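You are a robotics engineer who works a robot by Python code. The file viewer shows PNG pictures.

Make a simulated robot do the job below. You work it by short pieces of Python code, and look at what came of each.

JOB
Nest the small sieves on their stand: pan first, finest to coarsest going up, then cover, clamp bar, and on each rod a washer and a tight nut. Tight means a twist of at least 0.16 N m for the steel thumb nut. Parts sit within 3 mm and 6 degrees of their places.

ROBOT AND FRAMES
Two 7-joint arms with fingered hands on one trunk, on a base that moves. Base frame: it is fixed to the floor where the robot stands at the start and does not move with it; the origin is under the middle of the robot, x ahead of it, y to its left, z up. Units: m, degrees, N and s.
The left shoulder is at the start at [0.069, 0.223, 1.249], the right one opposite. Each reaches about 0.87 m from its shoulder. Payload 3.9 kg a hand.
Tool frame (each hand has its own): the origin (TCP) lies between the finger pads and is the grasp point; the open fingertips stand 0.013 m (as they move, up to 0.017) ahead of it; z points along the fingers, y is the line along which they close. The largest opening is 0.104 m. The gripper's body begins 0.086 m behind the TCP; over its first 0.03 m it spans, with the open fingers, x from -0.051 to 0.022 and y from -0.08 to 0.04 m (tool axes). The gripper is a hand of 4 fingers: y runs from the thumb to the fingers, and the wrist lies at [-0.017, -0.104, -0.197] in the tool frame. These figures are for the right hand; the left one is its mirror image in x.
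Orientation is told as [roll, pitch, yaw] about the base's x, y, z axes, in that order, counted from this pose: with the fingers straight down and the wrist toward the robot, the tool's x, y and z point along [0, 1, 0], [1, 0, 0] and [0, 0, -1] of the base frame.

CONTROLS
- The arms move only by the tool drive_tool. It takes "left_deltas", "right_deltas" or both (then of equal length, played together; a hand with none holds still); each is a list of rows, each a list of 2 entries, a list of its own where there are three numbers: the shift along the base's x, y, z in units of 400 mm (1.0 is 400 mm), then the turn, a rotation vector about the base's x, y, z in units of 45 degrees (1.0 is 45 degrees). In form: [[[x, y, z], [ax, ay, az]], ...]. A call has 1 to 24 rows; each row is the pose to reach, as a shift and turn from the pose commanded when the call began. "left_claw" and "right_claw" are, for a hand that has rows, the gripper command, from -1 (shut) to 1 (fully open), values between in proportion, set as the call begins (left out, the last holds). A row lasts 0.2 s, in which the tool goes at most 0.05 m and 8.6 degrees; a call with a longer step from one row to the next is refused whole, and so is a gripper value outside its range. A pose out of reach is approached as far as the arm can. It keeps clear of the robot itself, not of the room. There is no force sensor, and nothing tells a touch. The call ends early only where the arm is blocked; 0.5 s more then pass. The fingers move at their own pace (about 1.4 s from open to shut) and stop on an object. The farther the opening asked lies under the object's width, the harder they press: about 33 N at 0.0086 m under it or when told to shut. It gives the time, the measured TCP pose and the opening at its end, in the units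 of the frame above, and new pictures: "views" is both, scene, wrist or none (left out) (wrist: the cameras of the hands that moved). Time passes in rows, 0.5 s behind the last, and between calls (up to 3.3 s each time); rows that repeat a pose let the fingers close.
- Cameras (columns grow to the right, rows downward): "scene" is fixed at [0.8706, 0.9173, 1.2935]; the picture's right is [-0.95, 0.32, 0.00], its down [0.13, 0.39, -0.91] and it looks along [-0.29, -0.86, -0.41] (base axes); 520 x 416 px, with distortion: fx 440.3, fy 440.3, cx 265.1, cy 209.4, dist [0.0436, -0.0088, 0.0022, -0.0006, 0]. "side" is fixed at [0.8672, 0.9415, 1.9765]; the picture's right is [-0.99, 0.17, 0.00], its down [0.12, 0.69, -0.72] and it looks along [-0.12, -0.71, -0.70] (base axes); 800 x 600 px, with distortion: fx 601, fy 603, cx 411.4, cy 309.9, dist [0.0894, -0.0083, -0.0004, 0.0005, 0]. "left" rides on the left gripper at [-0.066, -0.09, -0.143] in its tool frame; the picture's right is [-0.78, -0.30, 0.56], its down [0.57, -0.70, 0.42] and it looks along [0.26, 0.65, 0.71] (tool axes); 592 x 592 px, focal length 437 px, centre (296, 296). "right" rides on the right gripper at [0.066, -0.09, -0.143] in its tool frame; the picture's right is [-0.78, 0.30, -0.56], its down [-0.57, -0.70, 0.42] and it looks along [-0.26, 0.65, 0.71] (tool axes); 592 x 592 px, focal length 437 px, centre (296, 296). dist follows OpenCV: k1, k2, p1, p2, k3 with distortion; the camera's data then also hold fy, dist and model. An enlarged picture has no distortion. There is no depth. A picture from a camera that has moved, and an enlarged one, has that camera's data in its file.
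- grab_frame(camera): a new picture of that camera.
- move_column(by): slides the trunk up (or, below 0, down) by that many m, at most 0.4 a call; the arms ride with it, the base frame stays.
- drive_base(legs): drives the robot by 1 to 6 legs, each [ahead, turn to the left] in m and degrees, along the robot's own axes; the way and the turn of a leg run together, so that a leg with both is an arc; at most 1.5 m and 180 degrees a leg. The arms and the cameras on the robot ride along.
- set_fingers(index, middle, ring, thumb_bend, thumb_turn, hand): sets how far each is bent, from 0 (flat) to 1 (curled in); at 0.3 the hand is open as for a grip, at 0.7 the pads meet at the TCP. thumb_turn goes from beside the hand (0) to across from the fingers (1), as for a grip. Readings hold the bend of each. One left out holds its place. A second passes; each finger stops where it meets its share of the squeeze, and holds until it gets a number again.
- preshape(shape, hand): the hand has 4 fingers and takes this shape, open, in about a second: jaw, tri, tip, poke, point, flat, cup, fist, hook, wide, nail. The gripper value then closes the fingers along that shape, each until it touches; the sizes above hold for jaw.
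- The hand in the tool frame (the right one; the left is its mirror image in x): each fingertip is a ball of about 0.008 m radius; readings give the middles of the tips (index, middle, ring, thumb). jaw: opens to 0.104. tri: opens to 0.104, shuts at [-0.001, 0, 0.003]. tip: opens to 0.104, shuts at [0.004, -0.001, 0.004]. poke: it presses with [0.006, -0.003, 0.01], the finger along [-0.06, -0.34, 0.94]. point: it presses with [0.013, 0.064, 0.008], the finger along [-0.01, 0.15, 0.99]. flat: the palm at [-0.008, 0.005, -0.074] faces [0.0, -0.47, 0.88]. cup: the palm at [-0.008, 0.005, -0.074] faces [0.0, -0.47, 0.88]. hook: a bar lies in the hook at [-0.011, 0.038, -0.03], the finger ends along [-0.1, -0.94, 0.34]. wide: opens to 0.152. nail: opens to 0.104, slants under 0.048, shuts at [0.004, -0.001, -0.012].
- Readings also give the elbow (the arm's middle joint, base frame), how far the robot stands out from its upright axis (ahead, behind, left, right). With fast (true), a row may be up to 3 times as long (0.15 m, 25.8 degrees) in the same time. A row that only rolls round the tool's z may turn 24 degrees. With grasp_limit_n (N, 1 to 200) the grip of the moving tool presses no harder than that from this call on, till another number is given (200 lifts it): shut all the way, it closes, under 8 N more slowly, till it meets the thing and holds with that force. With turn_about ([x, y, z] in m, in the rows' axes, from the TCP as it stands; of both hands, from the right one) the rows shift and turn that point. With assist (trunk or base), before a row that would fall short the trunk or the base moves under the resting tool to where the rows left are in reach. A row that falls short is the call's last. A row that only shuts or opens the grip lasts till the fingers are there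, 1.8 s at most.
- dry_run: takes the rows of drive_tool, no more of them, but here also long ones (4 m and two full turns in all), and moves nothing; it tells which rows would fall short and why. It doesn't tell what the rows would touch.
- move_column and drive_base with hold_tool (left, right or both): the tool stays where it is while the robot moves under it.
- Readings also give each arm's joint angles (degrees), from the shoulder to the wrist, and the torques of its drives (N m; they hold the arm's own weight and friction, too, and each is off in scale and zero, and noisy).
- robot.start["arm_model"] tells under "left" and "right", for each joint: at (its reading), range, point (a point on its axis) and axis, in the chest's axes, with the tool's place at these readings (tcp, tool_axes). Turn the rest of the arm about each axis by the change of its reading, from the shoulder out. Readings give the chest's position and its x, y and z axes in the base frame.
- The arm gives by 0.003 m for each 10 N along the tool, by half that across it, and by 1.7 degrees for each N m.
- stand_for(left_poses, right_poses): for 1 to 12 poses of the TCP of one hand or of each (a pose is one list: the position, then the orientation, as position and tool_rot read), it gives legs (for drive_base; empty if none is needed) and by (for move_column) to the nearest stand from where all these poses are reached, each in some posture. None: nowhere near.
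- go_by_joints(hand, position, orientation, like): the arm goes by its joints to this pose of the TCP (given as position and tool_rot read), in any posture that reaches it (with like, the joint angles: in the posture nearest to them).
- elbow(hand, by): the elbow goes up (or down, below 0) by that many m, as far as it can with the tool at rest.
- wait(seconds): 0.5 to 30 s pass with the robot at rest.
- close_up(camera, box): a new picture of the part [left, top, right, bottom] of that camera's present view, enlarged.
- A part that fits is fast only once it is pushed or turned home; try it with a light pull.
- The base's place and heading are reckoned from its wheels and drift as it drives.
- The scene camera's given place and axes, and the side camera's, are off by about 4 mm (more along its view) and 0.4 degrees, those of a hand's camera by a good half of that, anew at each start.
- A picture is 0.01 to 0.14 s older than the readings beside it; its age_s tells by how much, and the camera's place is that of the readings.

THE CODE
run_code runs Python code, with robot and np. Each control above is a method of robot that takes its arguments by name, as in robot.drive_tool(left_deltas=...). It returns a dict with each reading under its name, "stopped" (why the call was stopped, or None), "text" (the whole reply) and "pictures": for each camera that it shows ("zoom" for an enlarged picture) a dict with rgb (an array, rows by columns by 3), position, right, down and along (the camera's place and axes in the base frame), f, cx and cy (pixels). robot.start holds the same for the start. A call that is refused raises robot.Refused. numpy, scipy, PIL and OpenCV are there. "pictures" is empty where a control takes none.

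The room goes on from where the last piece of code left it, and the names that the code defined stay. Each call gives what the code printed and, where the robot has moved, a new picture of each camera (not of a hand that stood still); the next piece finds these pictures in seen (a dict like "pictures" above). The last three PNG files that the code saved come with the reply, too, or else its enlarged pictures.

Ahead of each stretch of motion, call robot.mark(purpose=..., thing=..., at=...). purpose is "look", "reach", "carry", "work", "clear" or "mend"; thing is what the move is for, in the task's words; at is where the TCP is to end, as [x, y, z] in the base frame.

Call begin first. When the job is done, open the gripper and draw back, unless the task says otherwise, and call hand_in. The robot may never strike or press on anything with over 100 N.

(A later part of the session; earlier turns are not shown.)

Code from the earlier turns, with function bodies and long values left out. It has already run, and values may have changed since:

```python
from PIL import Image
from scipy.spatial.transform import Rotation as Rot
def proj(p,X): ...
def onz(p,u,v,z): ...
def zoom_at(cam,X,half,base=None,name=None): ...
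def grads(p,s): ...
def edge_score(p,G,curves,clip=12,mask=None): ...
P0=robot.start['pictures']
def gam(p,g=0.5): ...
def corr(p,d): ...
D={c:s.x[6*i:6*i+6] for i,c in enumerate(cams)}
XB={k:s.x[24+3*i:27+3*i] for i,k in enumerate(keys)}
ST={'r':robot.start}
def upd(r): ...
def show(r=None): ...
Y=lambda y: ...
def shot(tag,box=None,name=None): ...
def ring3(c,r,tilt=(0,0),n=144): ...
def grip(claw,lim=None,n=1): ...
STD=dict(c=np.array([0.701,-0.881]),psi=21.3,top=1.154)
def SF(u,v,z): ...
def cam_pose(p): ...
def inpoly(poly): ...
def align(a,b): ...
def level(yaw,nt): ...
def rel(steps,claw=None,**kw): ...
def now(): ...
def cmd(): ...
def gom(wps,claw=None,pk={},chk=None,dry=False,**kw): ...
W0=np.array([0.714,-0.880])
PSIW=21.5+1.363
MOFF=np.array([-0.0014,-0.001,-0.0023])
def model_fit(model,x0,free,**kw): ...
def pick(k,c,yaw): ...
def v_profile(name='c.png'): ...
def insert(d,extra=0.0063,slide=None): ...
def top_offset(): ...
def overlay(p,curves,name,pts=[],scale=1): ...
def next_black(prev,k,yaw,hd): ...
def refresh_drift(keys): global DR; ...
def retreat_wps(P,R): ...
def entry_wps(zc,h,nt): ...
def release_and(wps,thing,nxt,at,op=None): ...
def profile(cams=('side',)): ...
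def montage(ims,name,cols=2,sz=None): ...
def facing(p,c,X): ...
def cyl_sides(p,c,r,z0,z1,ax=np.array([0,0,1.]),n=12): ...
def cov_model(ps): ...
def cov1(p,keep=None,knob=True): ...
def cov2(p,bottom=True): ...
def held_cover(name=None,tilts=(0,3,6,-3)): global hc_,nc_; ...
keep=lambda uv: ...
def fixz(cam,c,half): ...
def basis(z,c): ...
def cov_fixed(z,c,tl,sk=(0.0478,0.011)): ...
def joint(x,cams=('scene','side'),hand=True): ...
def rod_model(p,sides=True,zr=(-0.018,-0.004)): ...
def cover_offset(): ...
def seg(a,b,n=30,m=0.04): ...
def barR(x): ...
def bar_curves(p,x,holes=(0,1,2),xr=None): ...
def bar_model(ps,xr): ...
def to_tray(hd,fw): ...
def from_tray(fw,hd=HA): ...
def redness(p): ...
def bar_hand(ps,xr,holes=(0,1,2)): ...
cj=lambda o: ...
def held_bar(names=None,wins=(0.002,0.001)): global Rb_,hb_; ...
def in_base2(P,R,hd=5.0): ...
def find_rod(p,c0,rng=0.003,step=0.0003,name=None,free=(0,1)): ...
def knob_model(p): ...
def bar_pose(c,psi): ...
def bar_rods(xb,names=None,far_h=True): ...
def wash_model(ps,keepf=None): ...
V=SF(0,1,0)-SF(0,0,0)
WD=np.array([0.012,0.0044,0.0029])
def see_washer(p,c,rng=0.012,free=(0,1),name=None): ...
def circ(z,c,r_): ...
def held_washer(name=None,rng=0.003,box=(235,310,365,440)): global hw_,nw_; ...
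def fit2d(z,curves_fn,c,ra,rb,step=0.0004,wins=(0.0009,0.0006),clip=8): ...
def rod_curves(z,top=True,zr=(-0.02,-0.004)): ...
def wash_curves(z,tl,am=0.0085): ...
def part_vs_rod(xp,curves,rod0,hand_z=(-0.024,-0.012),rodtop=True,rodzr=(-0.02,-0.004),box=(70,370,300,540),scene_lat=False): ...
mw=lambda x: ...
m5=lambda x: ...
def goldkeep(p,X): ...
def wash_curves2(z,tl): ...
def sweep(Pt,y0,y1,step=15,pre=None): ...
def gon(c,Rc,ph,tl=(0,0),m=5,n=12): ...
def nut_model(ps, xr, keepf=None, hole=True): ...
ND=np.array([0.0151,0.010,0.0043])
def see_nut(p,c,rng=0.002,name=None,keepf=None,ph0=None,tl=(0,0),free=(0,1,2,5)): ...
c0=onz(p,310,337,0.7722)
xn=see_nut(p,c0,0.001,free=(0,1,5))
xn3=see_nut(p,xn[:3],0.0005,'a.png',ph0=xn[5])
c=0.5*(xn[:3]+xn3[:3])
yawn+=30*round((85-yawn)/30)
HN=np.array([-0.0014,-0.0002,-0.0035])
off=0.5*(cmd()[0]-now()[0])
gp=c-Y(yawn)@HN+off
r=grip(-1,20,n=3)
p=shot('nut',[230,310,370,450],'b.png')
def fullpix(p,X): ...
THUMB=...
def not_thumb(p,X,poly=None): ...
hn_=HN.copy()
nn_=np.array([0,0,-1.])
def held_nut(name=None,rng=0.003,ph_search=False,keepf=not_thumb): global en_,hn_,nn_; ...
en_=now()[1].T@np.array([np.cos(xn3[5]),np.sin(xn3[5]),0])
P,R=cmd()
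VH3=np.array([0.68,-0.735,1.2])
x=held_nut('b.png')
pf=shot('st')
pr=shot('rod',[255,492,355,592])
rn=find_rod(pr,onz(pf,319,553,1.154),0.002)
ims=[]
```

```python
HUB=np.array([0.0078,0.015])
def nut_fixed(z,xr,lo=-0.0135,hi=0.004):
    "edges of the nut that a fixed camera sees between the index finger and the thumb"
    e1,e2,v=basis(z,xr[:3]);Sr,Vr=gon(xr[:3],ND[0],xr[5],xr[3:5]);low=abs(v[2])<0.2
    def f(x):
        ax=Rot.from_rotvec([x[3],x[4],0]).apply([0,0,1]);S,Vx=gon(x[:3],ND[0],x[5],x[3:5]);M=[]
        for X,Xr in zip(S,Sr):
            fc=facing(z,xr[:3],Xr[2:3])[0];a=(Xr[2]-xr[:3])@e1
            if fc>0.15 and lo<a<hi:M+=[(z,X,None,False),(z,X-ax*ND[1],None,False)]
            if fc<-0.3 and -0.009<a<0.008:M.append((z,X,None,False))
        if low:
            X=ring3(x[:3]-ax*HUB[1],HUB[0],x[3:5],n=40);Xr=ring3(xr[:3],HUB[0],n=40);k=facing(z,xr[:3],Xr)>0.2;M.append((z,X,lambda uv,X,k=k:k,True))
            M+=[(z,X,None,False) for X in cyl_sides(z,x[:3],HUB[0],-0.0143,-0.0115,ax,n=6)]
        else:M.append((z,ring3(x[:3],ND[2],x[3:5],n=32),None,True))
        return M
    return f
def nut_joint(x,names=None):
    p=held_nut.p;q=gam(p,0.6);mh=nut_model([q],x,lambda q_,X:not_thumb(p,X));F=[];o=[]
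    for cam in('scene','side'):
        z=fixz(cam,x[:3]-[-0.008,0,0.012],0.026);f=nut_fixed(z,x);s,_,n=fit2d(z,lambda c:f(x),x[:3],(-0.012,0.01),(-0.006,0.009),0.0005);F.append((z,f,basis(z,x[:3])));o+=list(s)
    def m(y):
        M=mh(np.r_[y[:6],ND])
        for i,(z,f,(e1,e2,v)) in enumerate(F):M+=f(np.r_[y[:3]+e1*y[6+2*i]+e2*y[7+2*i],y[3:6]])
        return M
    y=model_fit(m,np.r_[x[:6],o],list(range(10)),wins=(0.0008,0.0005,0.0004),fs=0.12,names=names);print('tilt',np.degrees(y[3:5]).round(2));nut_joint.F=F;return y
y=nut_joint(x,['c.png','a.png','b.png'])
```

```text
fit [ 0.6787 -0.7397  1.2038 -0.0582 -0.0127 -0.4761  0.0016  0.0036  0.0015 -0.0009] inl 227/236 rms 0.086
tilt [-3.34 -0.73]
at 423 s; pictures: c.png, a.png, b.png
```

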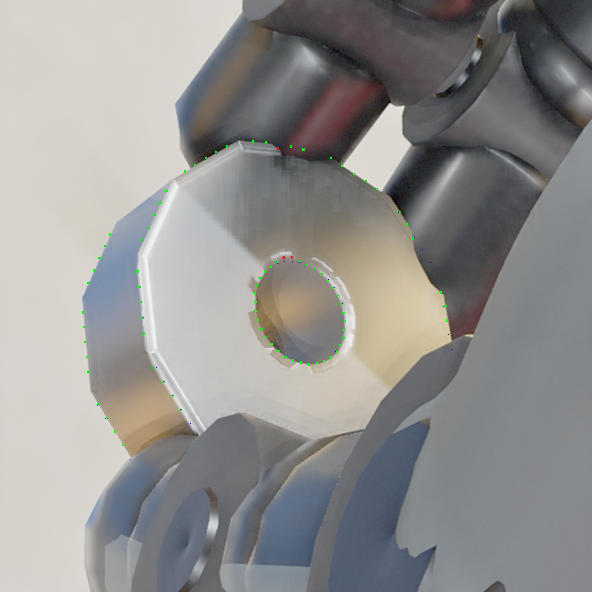

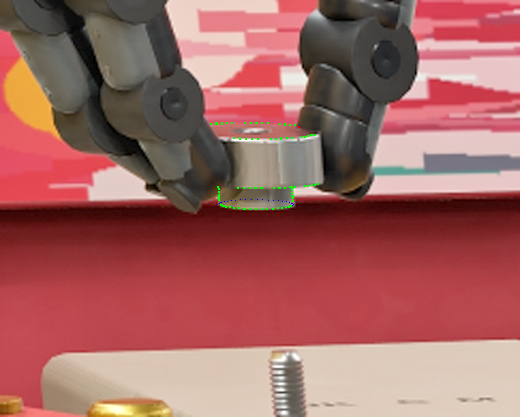

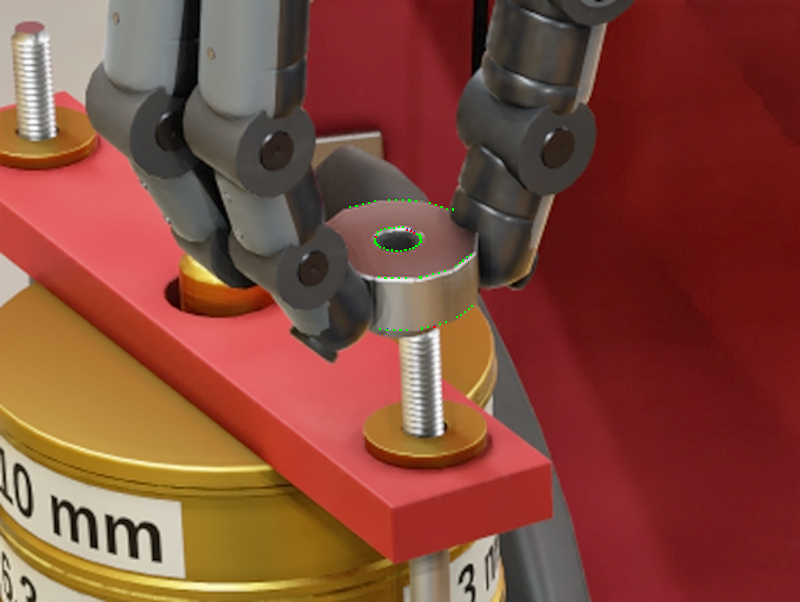

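```python
P,R=cam_pose(held_nut.p);nn_=R.T@Rot.from_rotvec([y[3],y[4],0]).apply([0,0,1]);hn_=R.T@(y[:3]-P)
rf=SF(0,-0.0779,1.154);Rh=level(22,nn_);off=0.5*(cmd()[0]-now()[0]);Ph=rf+[0,0,0.015+0.0065]-Rh@hn_+off
gom([(np.r_[Ph[:2]+V[:2]*0.025,1.191],Rh,0.02),(Ph,Rh)],pk=dict(v=0.04,startv=0.3,slow=(0.006,0.3),endv=0.3));show();print(ST['r']['right_fingertips'])
x=held_nut();y=nut_joint(x)
def nut_curves(z,tl): 
    f=nut_fixed(z,np.r_[y[:6]]);return lambda c:f(np.r_[c,y[3:6]])
dd=part_vs_rod(y,nut_curves,np.r_[rf[:2],y[2]-0.0215],hand_z=(-0.021,-0.012),rodzr=(-0.02,-0.005),box=(130,330,330,530),scene_lat=True)
ax=Rot.from_rotvec([y[3],y[4],0]).apply([0,0,1]);db=dd+ax*0.015;print('rod top - hub bottom',db*1000)
```

```text
t 425.4 pos [0.7227, -0.9568, 1.1724] rot [3.3, -0.6, 21.8] open 0.0168 base [0.2257, -0.3508, 4.5] chest z 1.2461
  q [0.3, 81.1, 34.7, 77.5, 95.6, -91.4, -29.7] elbow [0.3615, -0.8561, 1.22] bend [0.63, 0.67, 1.0, 0.6, 1.0]
[[0.0081, 0.0166, 0.0043], [-0.0115, 0.0126, 0.0037], [-0.0303, -0.0053, -0.0642], [0.0, -0.0205, 0.0031]]
fit [ 0.7231 -0.9577  1.1754 -0.0001  0.0033 -0.4188  0.0151  0.01    0.0043] inl 81/84 rms 0.074
fit [ 0.7231 -0.9577  1.1754  0.0133  0.0049 -0.4129  0.0151  0.01    0.0043] inl 83/85 rms 0.072
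nut in tool [-0.0005 -0.0009 -0.0033] [ 0.0435  0.0093 -0.999 ] tilt [0.8 0.3] phase in tool 14.5 world 6.3
fit [ 0.7231 -0.9577  1.1754  0.0208  0.0068 -0.4093  0.0021  0.0049  0.0027  0.0013] inl 228/238 rms 0.081
tilt [1.19 0.39]
scene lat 0.31 vert -23.82 [0.0023 0.0026] [0.0021 0.0049] 47 70
side lat -0.15 vert -21.40 [ 0.0024 -0.0003] [0.0027 0.0013] 64 72
hand lat -0.92 [0.2  0.98 0.  ] 22
rod top - part top (mm) [ -0.01  -0.99 -23.79] res [-0.22  0.14  0.23 -0.15 -0.05]
rod top - hub bottom [ 0.092  -1.2977 -8.7948]
at 425 s; pictures: scene, right, side, a.png, b.png, c.png
```

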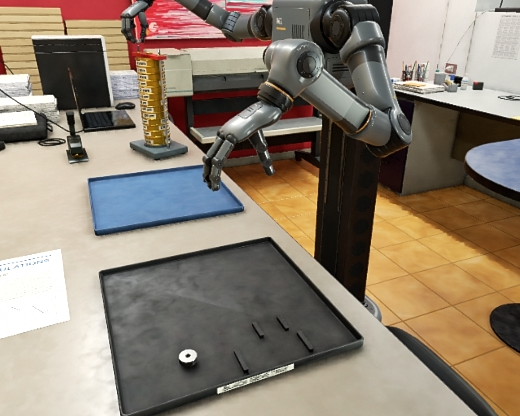

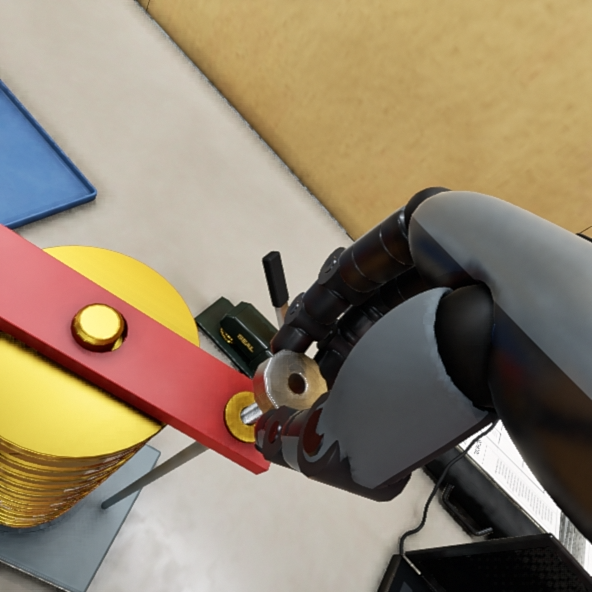

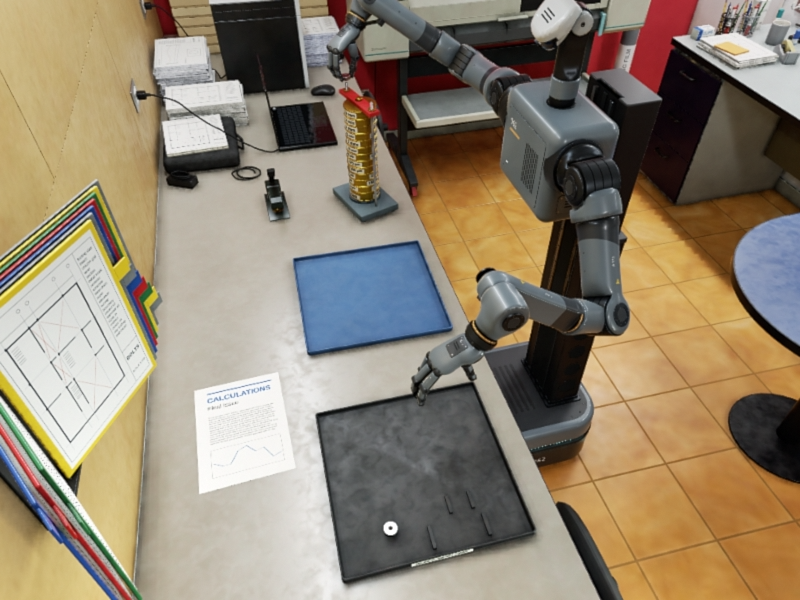

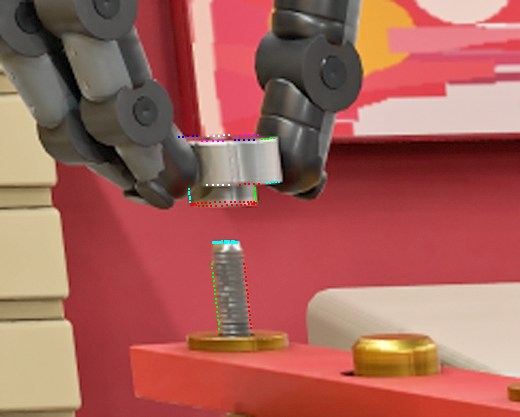

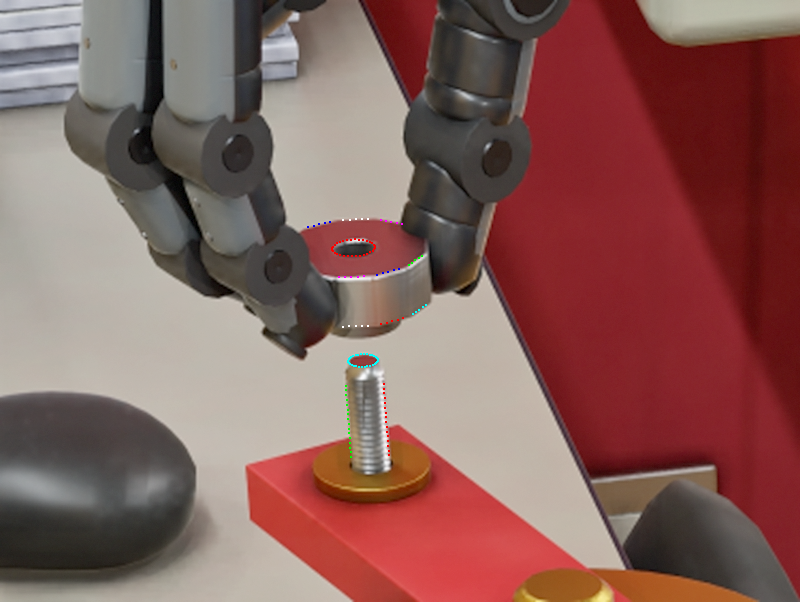

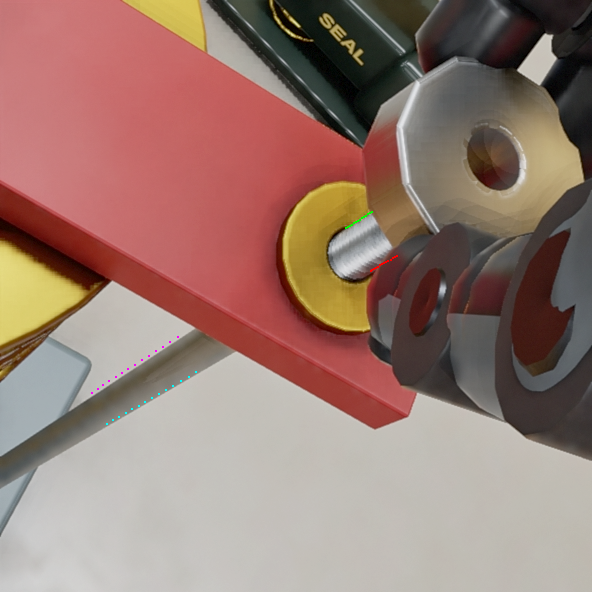

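```python
tq0=np.array(ST['r']['right_joint torques']);hn0=hn_.copy()
r=rel([(0.0001*a,-0.0012*a,-0.0133*b) for a,b in((0.7,0.12),(1,0.32),(1,0.55),(1,0.72),(1,0.87),(1,1))]);show();print(r['right_fingertips'],np.array(r['right_joint torques'])-tq0)
x=held_nut('c.png');print(hn_-hn0)
def nut_height(y,name=None,wz=None):
    "hub bottom above the washer's top, from the scene camera"
    z=fixz('scene',y[:3]-[-0.008,0,0.018],0.024);f=nut_fixed(z,y);s,c1,n1=fit2d(z,lambda c:f(y),y[:3],(-0.006,0.01),(-0.004,0.012),0.0004)
    e1,e2,v=basis(z,y[:3]);cw_=np.r_[y[:2],1.1313]
    def wc(c):
        X=ring3(c,WD[0],n=72);fc=facing(z,c,X);return [(z,X,lambda uv,X,k=fc>0.1:k,True),(z,X-[0,0,WD[2]],lambda uv,X,k=fc>0.1:k,True)]+[(z,X,None,False) for X in cyl_sides(z,c,WD[0],-0.0026,-0.0004,n=6)]
    s2,c2,n2=fit2d(z,wc,cw_,(s[0]-0.002,s[0]+0.002),(-0.002,0.009),0.0003)
    gap=(y[2]-0.015-1.1313)+(s[1]-s2[1])/e2[2];print('gap hub-washer %.2f mm'%(gap*1e3),s,s2,n1,n2)
    if name:overlay(gam(z,0.7),c1+c2,name,scale=2)
    return gap
gap=nut_height(x,'a.png');zoom_at('side',np.r_[W0-V[:2]*0.078,1.15],0.03,corr(P0['side'],D['side']),'b.png');
```

```text
t 426.9 pos [0.7238, -0.9574, 1.1597] rot [3.3, -0.6, 21.8] open 0.0168 base [0.2257, -0.3508, 4.5] chest z 1.2461
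  q [-0.5, 79.8, 34.6, 78.0, 94.9, -90.5, -30.3] elbow [0.3592, -0.857, 1.2115] bend [0.63, 0.67, 1.0, 0.6, 1.0]
[[0.0081, 0.0166, 0.0043], [-0.0115, 0.0126, 0.0037], [-0.0303, -0.0053, -0.0642], [0.0006, -0.0207, 0.0032]] [-0.18 -0.82  0.1  -0.01 -0.02  0.12 -0.1 ]
fit [ 0.7237 -0.96    1.1617  0.0117  0.0048 -0.4125  0.0151  0.01    0.0043] inl 80/83 rms 0.064
fit [ 0.7235 -0.96    1.1619  0.0159  0.008  -0.4159  0.0151  0.01    0.0043] inl 80/82 rms 0.062
nut in tool [-0.0005 -0.0011 -0.0035] [ 0.0384  0.0108 -0.9992] tilt [0.9 0.5] phase in tool 14.4 world 6.2
[ 0.     -0.0002 -0.0002]
gap hub-washer 17.48 mm [0.0023 0.0052] [0.0015 0.0034] 71 73
at 427 s; pictures: scene, right, side, c.png, a.png, b.png
```

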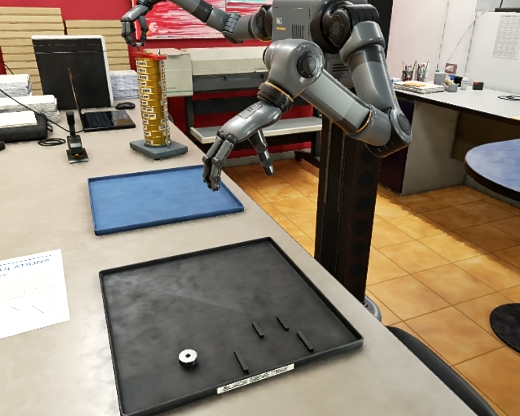

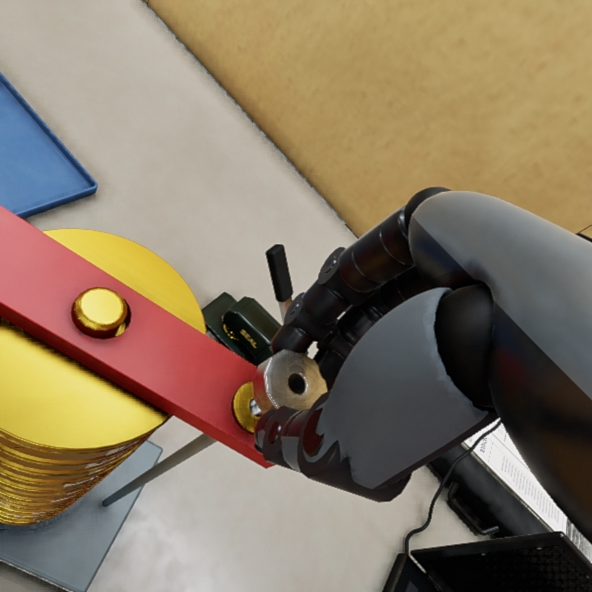

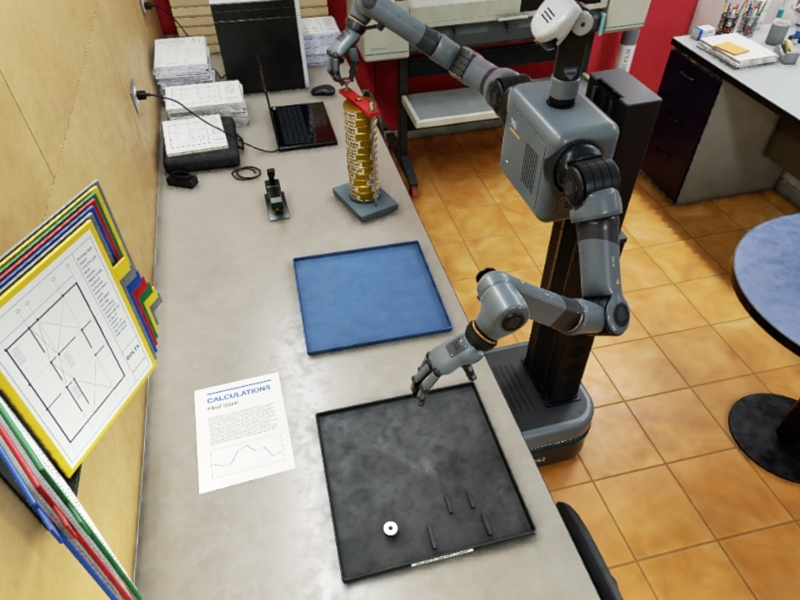

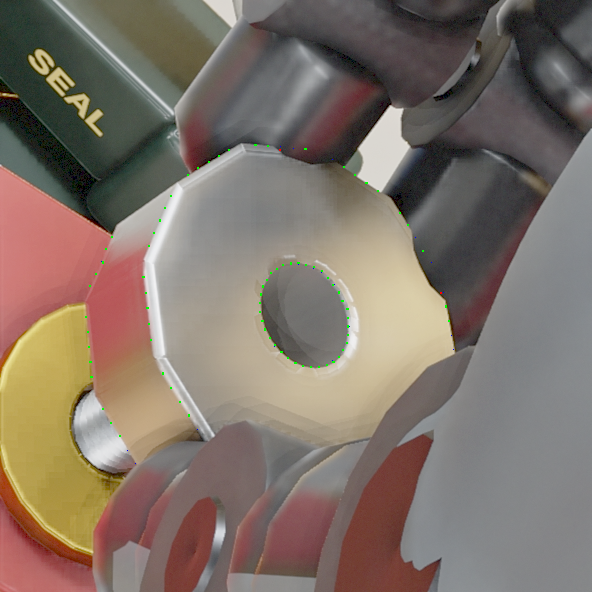

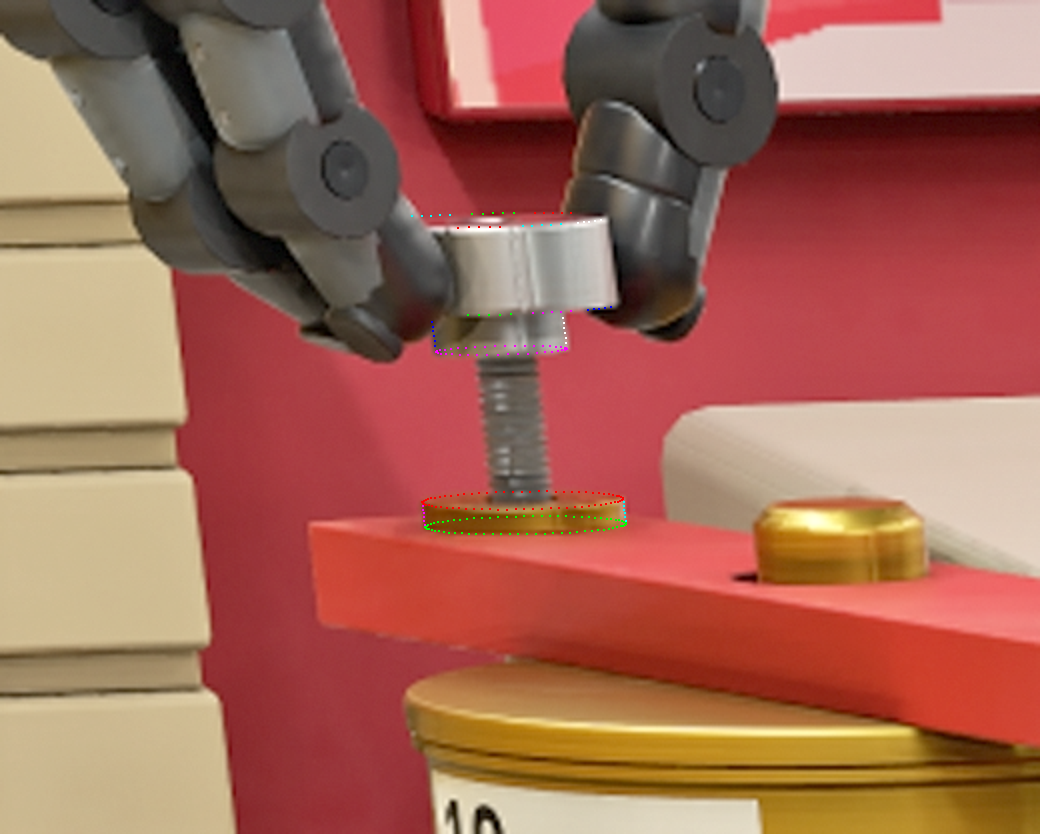

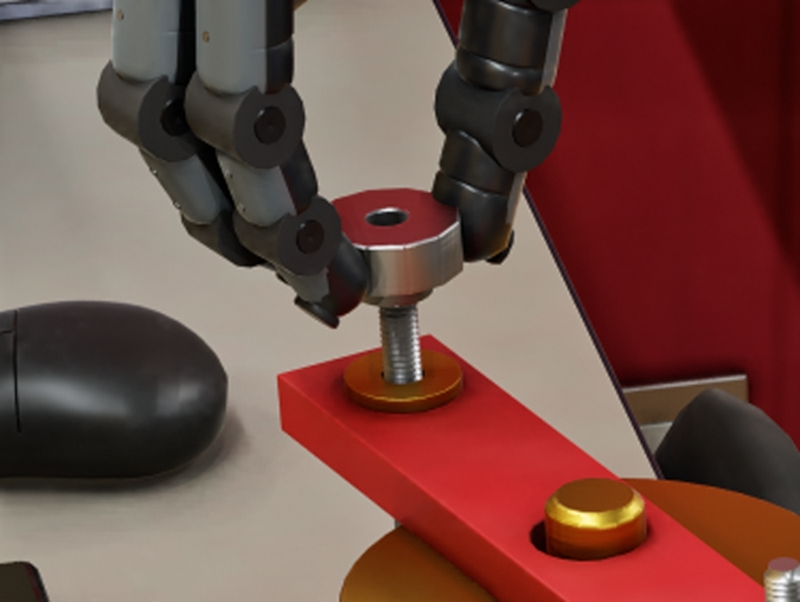

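```python
for i in range(4):
    g0=gap;stepz=min(0.004,gap-0.0005)
    r=rel([(0,0,-stepz*b) for b in(0.5,1)]);print(r['right_position'],r['right_fingertips'][0],r['right_fingertips'][3],(np.array(r['right_joint torques'])-tq0).round(2))
    x=held_nut('c.png');gap=nut_height(x,'a.png')
    if g0-gap<0.7*stepz:print('caught');break
zoom_at('side',np.r_[W0-V[:2]*0.078,1.15],0.03,corr(P0['side'],D['side']),'b.png');
```

```text
[0.7229, -0.9577, 1.1542] [0.0081, 0.0166, 0.0043] [0.0006, -0.02, 0.0027] [-0.46 -0.89 -0.13 -0.34 -0.24  0.1  -0.1 ]
fit [ 0.7236 -0.9597  1.1576  0.0159  0.0071 -0.4187  0.0151  0.01    0.0043] inl 81/83 rms 0.063
fit [ 0.7235 -0.9597  1.1578  0.0169  0.0091 -0.4196  0.0151  0.01    0.0043] inl 81/82 rms 0.062
nut in tool [-0.0003 -0.001  -0.0036] [ 0.0367  0.0124 -0.9992] tilt [1.  0.5] phase in tool 14.2 world 6.0
gap hub-washer 12.98 mm [0.0019 0.0048] [0.0017 0.0033] 70 75
[0.7243, -0.9571, 1.15] [0.0081, 0.0166, 0.0043] [0.0006, -0.02, 0.0027] [-0.42 -0.81 -0.15 -0.13 -0.11  0.03 -0.07]
fit [ 0.723  -0.9579  1.1547  0.0185  0.0095 -0.4141  0.0151  0.01    0.0043] inl 82/85 rms 0.069
fit [ 0.723  -0.9579  1.1547  0.0094  0.0055 -0.412   0.0151  0.01    0.0043] inl 84/86 rms 0.074
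nut in tool [-0.0003 -0.001  -0.0035] [ 0.0466  0.012  -0.9988] tilt [0.5 0.3] phase in tool 14.6 world 6.4
gap hub-washer 9.04 mm [0.0027 0.0041] [0.0022 0.0034] 63 72
[0.7235, -0.9565, 1.1487] [0.0081, 0.0166, 0.0043] [-0.0002, -0.0212, 0.0027] [ 0.25 -0.62 -0.34 -0.8  -0.42  0.32 -0.15]
fit [ 0.722  -0.9582  1.1525  0.009   0.0049 -0.4168  0.0151  0.01    0.0043] inl 85/86 rms 0.085
fit [ 0.7223 -0.9582  1.1521 -0.0203 -0.0084 -0.4146  0.0151  0.01    0.0043] inl 86/86 rms 0.066
nut in tool [ 0.0003 -0.0013 -0.0039] [ 0.0788  0.0105 -0.9968] tilt [-1.2 -0.5] phase in tool 14.5 world 6.2
gap hub-washer 5.83 mm [0.0029 0.0037] [0.003  0.0037] 61 68
[0.7252, -0.957, 1.1469] [0.0081, 0.0166, 0.0043] [-0.0002, -0.0212, 0.0027] [-2.52 -4.04 -3.1  -0.97 -0.38 -0.31 -0.14]
fit [ 0.7233 -0.9581  1.1523 -0.0248 -0.013  -0.4151  0.0151  0.01    0.0043] inl 85/86 rms 0.057
fit [ 0.723  -0.958   1.1526 -0.0139 -0.0095 -0.4096  0.0151  0.01    0.0043] inl 86/86 rms 0.055
nut in tool [ 0.0001 -0.0016 -0.0047] [ 0.0674  0.0096 -0.9977] tilt [-0.8 -0.5] phase in tool 14.7 world 6.5
gap hub-washer 5.88 mm [0.0019 0.0032] [0.0023 0.0037] 61 71
caught
at 430 s; pictures: scene, right, side, c.png, a.png, b.png
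```

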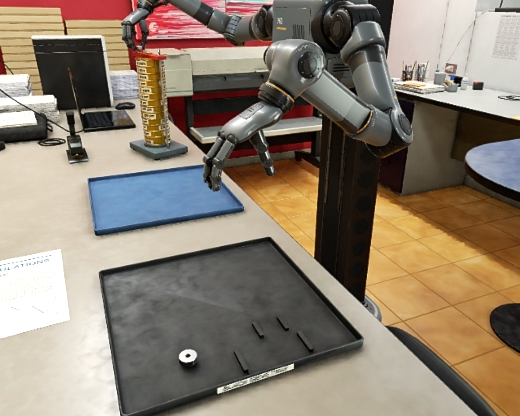

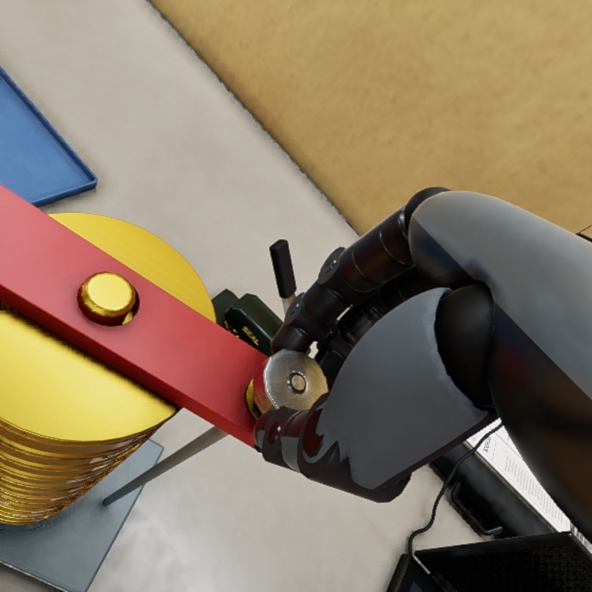

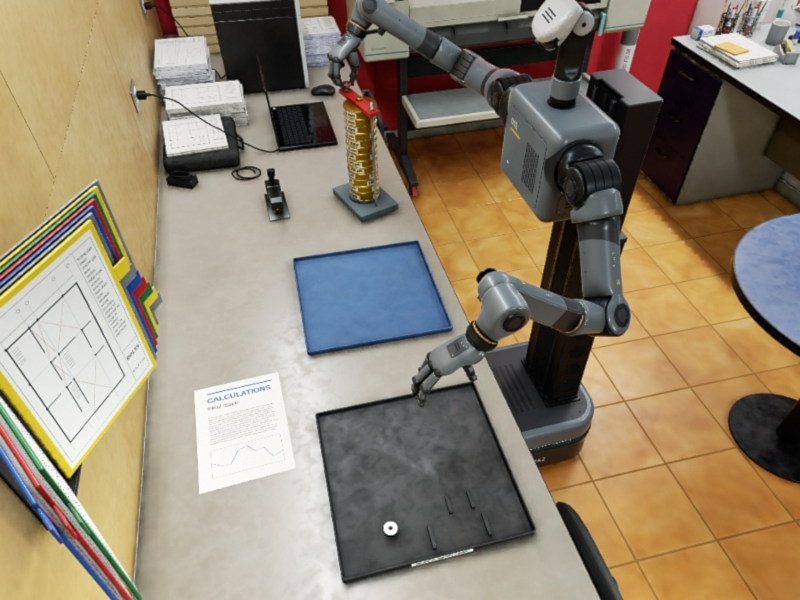

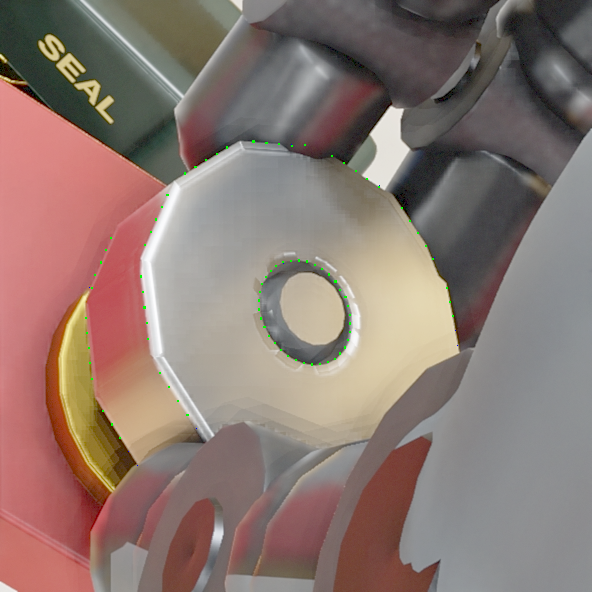

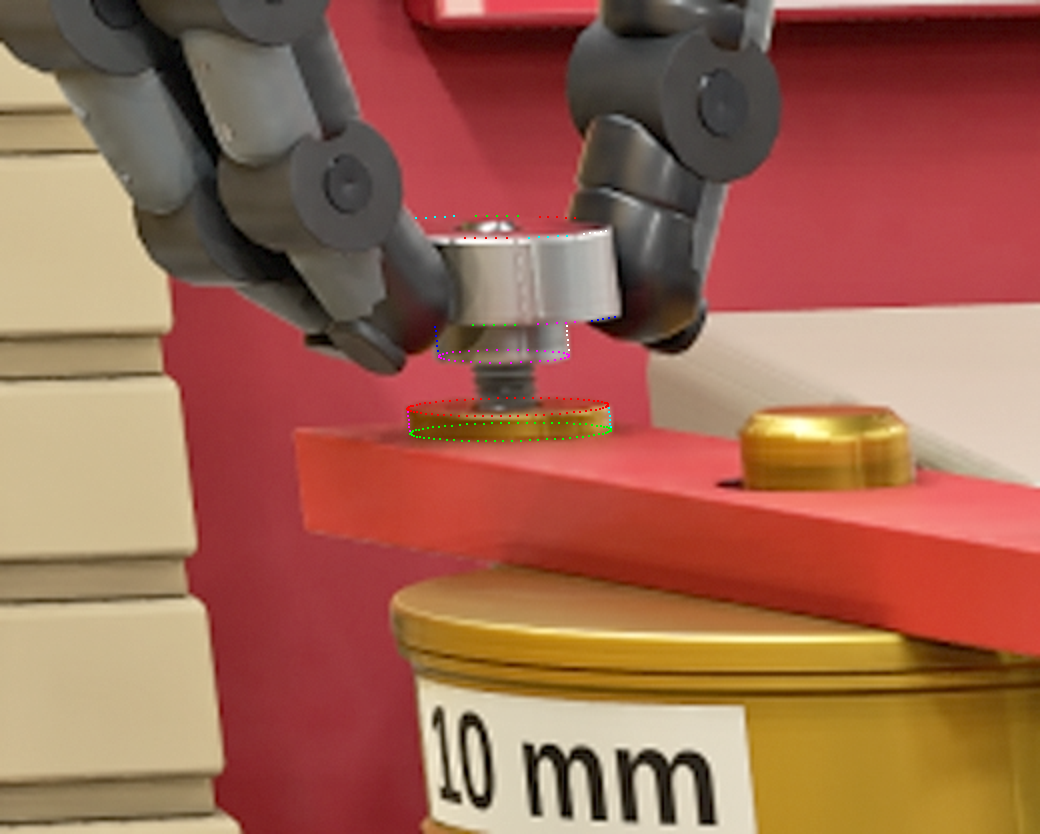

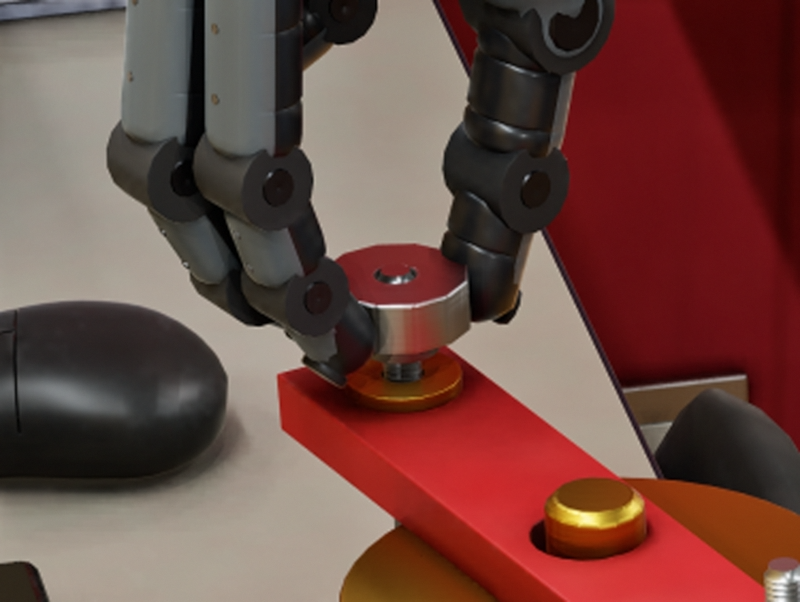

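```python
def roll_rows(angs,cen,dzs,st=None):
    P,R=st or cmd();rows=[]
    for a,dz in zip(angs,dzs):
        Rz=Rot.from_euler('z',a,degrees=True).as_matrix();sh=cen+Rz@(P-cen)-P+[0,0,dz]
        rows.append([list(map(float,sh/0.4)),[0.0,0.0,float(a/45)]])
    return rows
def ramp(total,vmax,acc):
    sg=np.sign(total);total=abs(total)
    for n in range(1,60):
        k=np.arange(n);st=np.minimum(vmax,np.minimum(acc*(k+1),acc*(n-k)))
        if st.sum()>=total:break
    return sg*np.cumsum(st)/st.sum()*total
P,R=cmd();cen=P+R@(hn_-MOFF)+R@nn_*-0.005;print(cen-P)
angs=ramp(-165,8.4,3.0);dzs=0.003*np.minimum(1,np.arange(1,len(angs)+1)/3)+angs/360*0.00125
rows=roll_rows(angs,cen,dzs,(P,R));print(len(rows),robot.dry_run(right_deltas=rows)['text'].split('\n')[0])
robot.mark(purpose='work',thing='first nut',at=list(map(float,P)))
r=upd(robot.drive_tool(right_deltas=rows,grasp_limit_n=12));show();print(r['right_fingertips'],r['right_joint torques'],r["right joints allow a turn about the tool's z of"])
x=held_nut('c.png')
zoom_at('scene',np.r_[W0-V[:2]*0.078,1.145],0.03,corr(P0['scene'],D['scene']),'a.png');zoom_at('side',np.r_[W0-V[:2]*0.078,1.15],0.03,corr(P0['side'],D['side']),'b.png');
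```

```text
[-0.0011  0.001  -0.0025]
22 every row is in reach
t 434.5 pos [0.7198, -0.9579, 1.148] rot [3.5, -1.0, -143.3] open 0.0179 base [0.2257, -0.3507, 4.5] chest z 1.2468
  q [85.6, 95.9, -90.3, 82.4, 84.0, -115.5, 146.6] elbow [0.4398, -0.8234, 1.3407] bend [0.63, 0.65, 1.0, 0.61, 1.0]
[[0.0084, 0.017, 0.0037], [-0.0111, 0.0143, 0.004], [-0.0303, -0.0053, -0.0642], [-0.0002, -0.0212, 0.0027]] [10.37, 4.01, 8.08, -1.88, -1.16, 0.01, -0.03] [50.0, -230.0]
fit [ 0.7211 -0.955   1.1519  0.0013  0.0111  3.0372  0.0151  0.01    0.0043] inl 81/84 rms 0.088
fit [ 0.7214 -0.9549  1.1525  0.0159 -0.0065  3.0347  0.0151  0.01    0.0043] inl 83/85 rms 0.087
nut in tool [ 0.0004 -0.0012 -0.0043] [ 0.0686  0.0324 -0.9971] tilt [ 0.9 -0.4] phase in tool 17.2 world 23.9
at 435 s; pictures: scene, right, side, c.png, a.png, b.png
```

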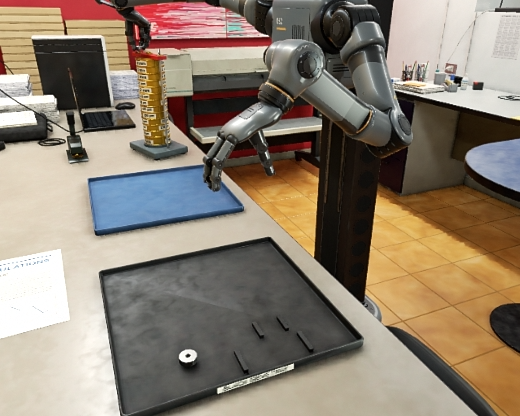

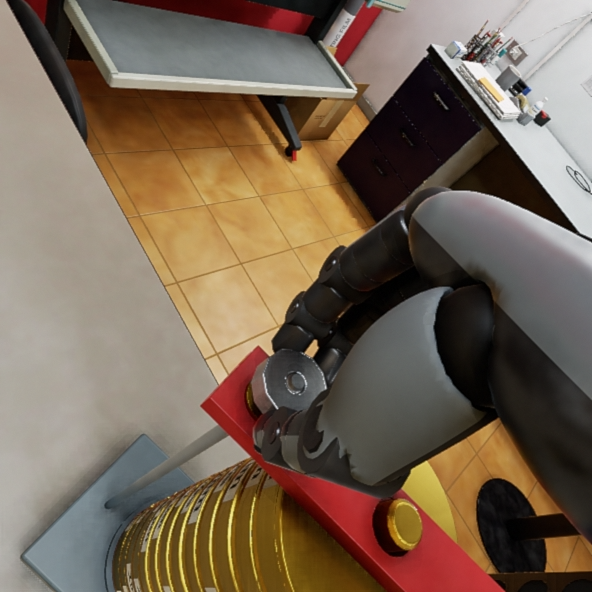

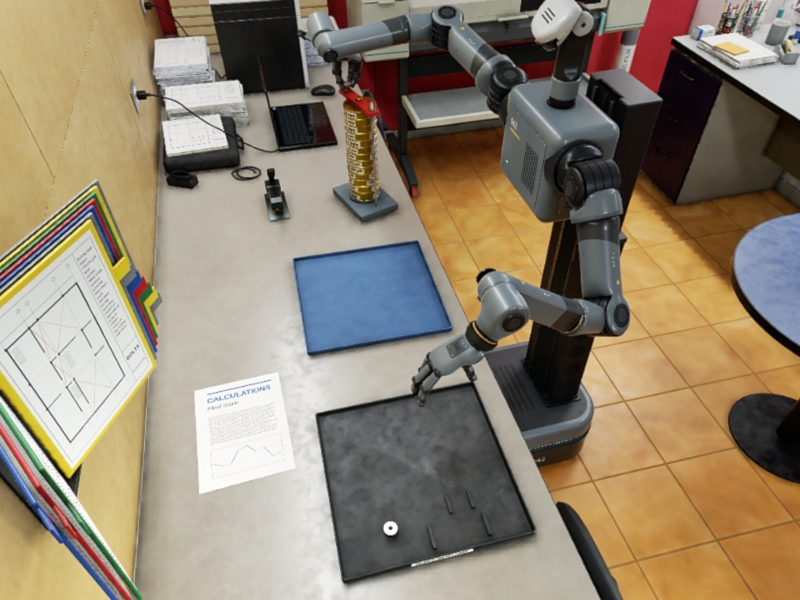

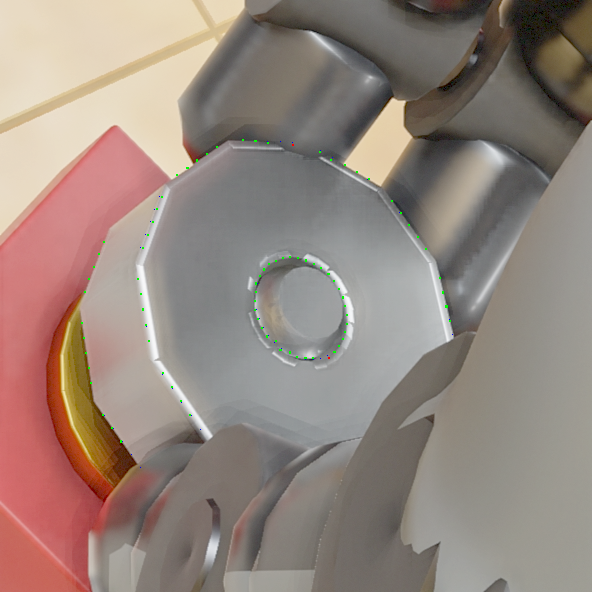

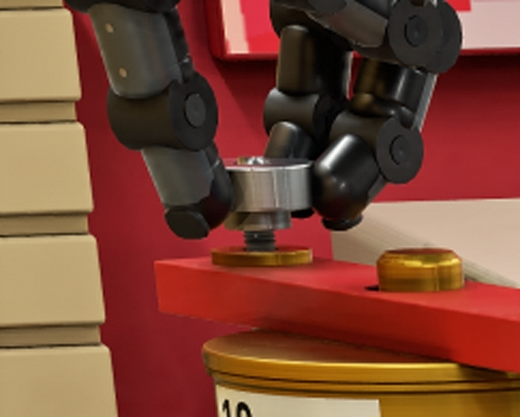

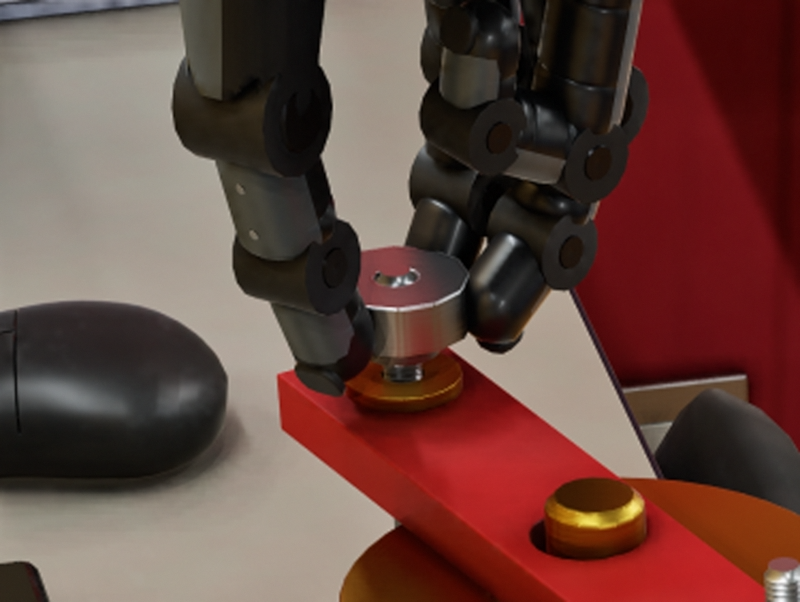

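```python
RW={}
def nut_gap(which,name=None):
    "gap between hub and washer and the washer's height, from the scene camera's vertical profile beside the rod"
    c=np.r_[W0+(0.078 if which=='near' else -0.078)*np.array([-np.sin(np.radians(PSIW)),np.cos(np.radians(PSIW))]),1.14]
    z=corr(zoom_at('scene',c,0.02,corr(P0['scene'],D['scene'])),D['scene']);return z,c
z,c=nut_gap('far');Image.fromarray(gam(z,0.7)['rgb']).resize((1040,832),Image.LANCZOS).save('b.png')
x0=x.copy();x0[3:5]=0
gap=nut_height(x0,'a.png')
```

```text
gap hub-washer 5.30 mm [0.0041 0.0029] [0.0041 0.0038] 64 70
at 435 s; pictures: b.png, a.png
```

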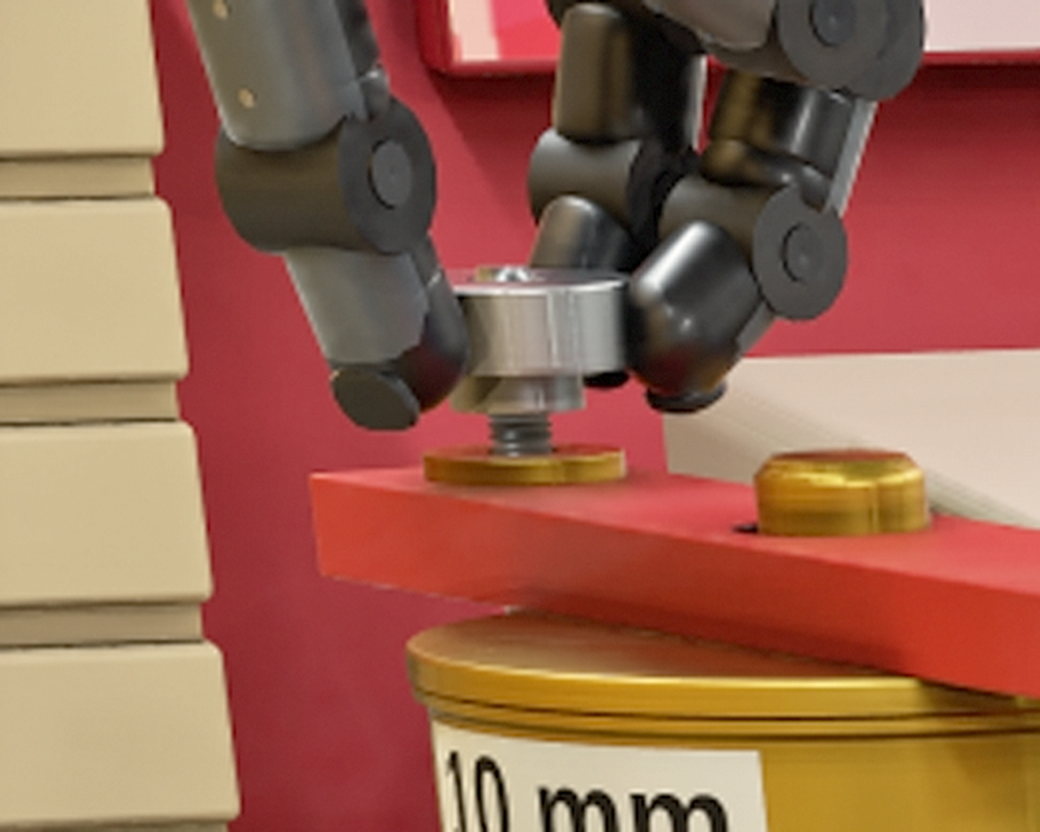

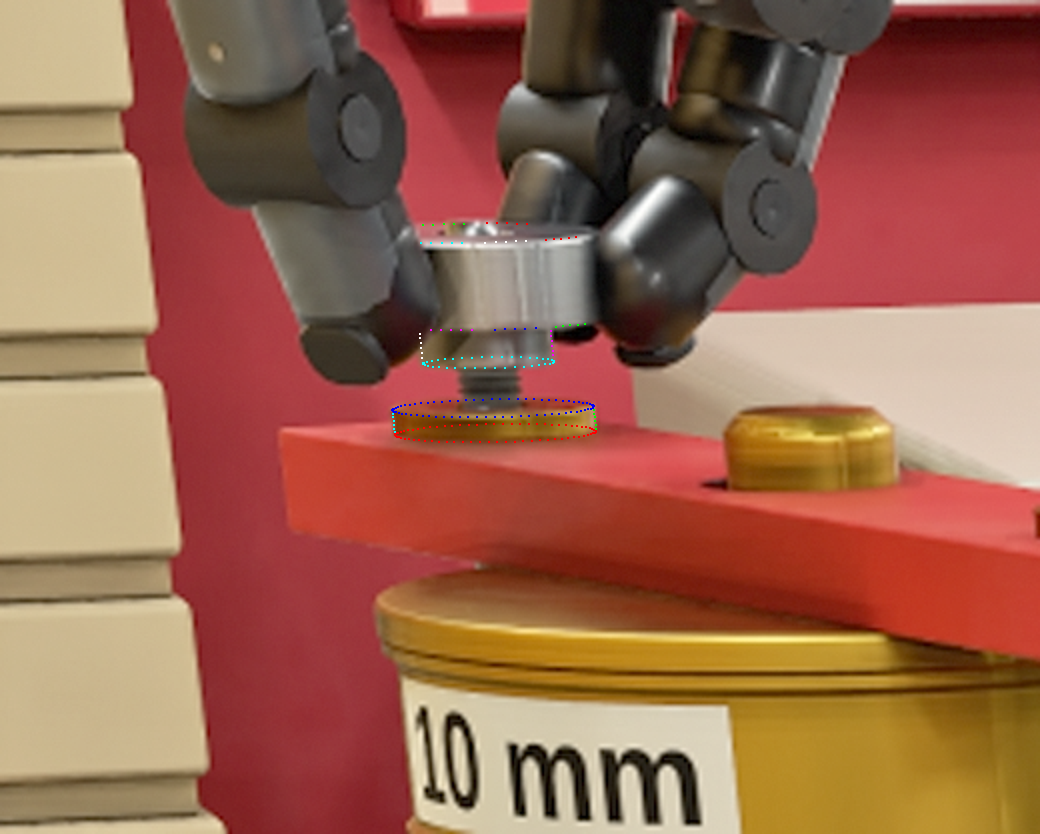

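```python
NC={'far':np.array([0.7226,-0.9564])};TC=np.array([0.0008,0.0,0.0]);ZB=1.1432
def tool_yaw(R): return np.degrees(np.arctan2(R[1,1],R[0,1]))
def nut_pose(k,yaw,gap):
    R=Y(yaw);return np.r_[NC[k],ZB+gap]-R@TC,R
def back_stroke(k,yaw0,yaw1,gap,op=0.046,vmax=18,acc=6,dry=False):
    "open, and roll back anticlockwise round the nut"
    P,R=cmd();Pt,Rt=nut_pose(k,yaw0,gap);Rfix=Rt@R.T;fix=Rot.from_matrix(Rfix);angs=np.r_[0,ramp(yaw1-yaw0,vmax,acc)];rows=[];prev=None
    for i,a in enumerate(angs):
        w=min(1,i/1.0) if np.degrees(fix.magnitude())>0.8 else 0
        Rr=Rot.from_euler('z',a,degrees=True)*Rot.from_rotvec(fix.as_rotvec()*w);rv=np.degrees(Rr.as_rotvec())
        if a>90 and rv[2]<0:rv=rv*(1-360/np.linalg.norm(rv))
        Pi=nut_pose(k,yaw0+a,gap)[0]+(P-Pt)*max(0,1-i/3)
        rows.append([list(map(float,(Pi-P)/0.4)),list(map(float,rv/45))])
    t=robot.dry_run(right_deltas=rows)['text'].split('\n')[0]
    if dry or not t.startswith('every row'):print(len(rows),t);assert dry;return
    return upd(robot.drive_tool(right_deltas=rows,right_claw=cj(op)))
def turn_stroke(k,yaw0,yaw1,gap,lim=12,vmax=11,acc=3,hold=2,close=True,pitch=0.00125):
    "close on the nut and turn it clockwise"
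    P,R=cmd();angs=np.r_[np.zeros(hold),ramp(yaw1-yaw0,vmax,acc)];P0_=nut_pose(k,yaw0,gap)[0]
    rows=[[list(map(float,(nut_pose(k,yaw0+a,gap+a/360*pitch)[0]-P0_)/0.4)),[0.0,0.0,float(a/45)]] for a in angs]
    t=robot.dry_run(right_deltas=rows)['text'].split('\n')[0];assert t.startswith('every row'),t
    kw=dict(right_claw=-1.0) if close else {}
    return upd(robot.drive_tool(right_deltas=rows,grasp_limit_n=lim,**kw))
def look_nut(k,name=None):
    "the nut stands upright on its rod: find its place in the hand and the phase of its flats"
    p=shot('hn',[235,320,355,440]);P,R=cam_pose(p);c=np.r_[NC[k],ZB+gap+0.0035]+np.r_[(R@MOFF)[:2],0]
    import io,contextlib
    with contextlib.redirect_stdout(io.StringIO()):x=see_nut(p,c,0.0035,name,not_thumb,free=(0,1,2,5))
    hh=R.T@(x[:3]-P)-MOFF;print('nut in tool (mm)',(hh*1e3).round(1),'phase world %.1f'%(np.degrees(x[5])%30),'inl',model_fit.inl,'hand yaw %.1f tilt %.2f'%(tool_yaw(R),np.degrees(np.arccos(-R[2,2]))));return x,hh
yw=tool_yaw(cmd()[1]);print(yw)
back_stroke('far',yw,50,gap);show();print(ST['r']['right_fingertips'])
x,hh=look_nut('far','a.png');yw=50
```

```text
-143.3006582921441
t 438.8 pos [0.7237, -0.9563, 1.1486] rot [-0.3, 0.1, 50.3] open 0.0459 base [0.2257, -0.3507, 4.5] chest z 1.247
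  q [93.0, 106.2, -98.3, 60.6, 143.3, -83.5, -75.6] elbow [0.3879, -0.8339, 1.3487] bend [0.52, 0.52, 0.95, 0.53, 1.0]
[[0.0101, 0.0311, 0.0044], [-0.0108, 0.0316, 0.0037], [-0.0302, -0.0077, -0.0542], [0.0003, -0.0323, 0.0033]]
nut in tool (mm) [ 1.5 -0.8 -1.4] phase world 24.0 inl 85 hand yaw 50.2 tilt 0.37
at 439 s; pictures: scene, right, side, a.png
```

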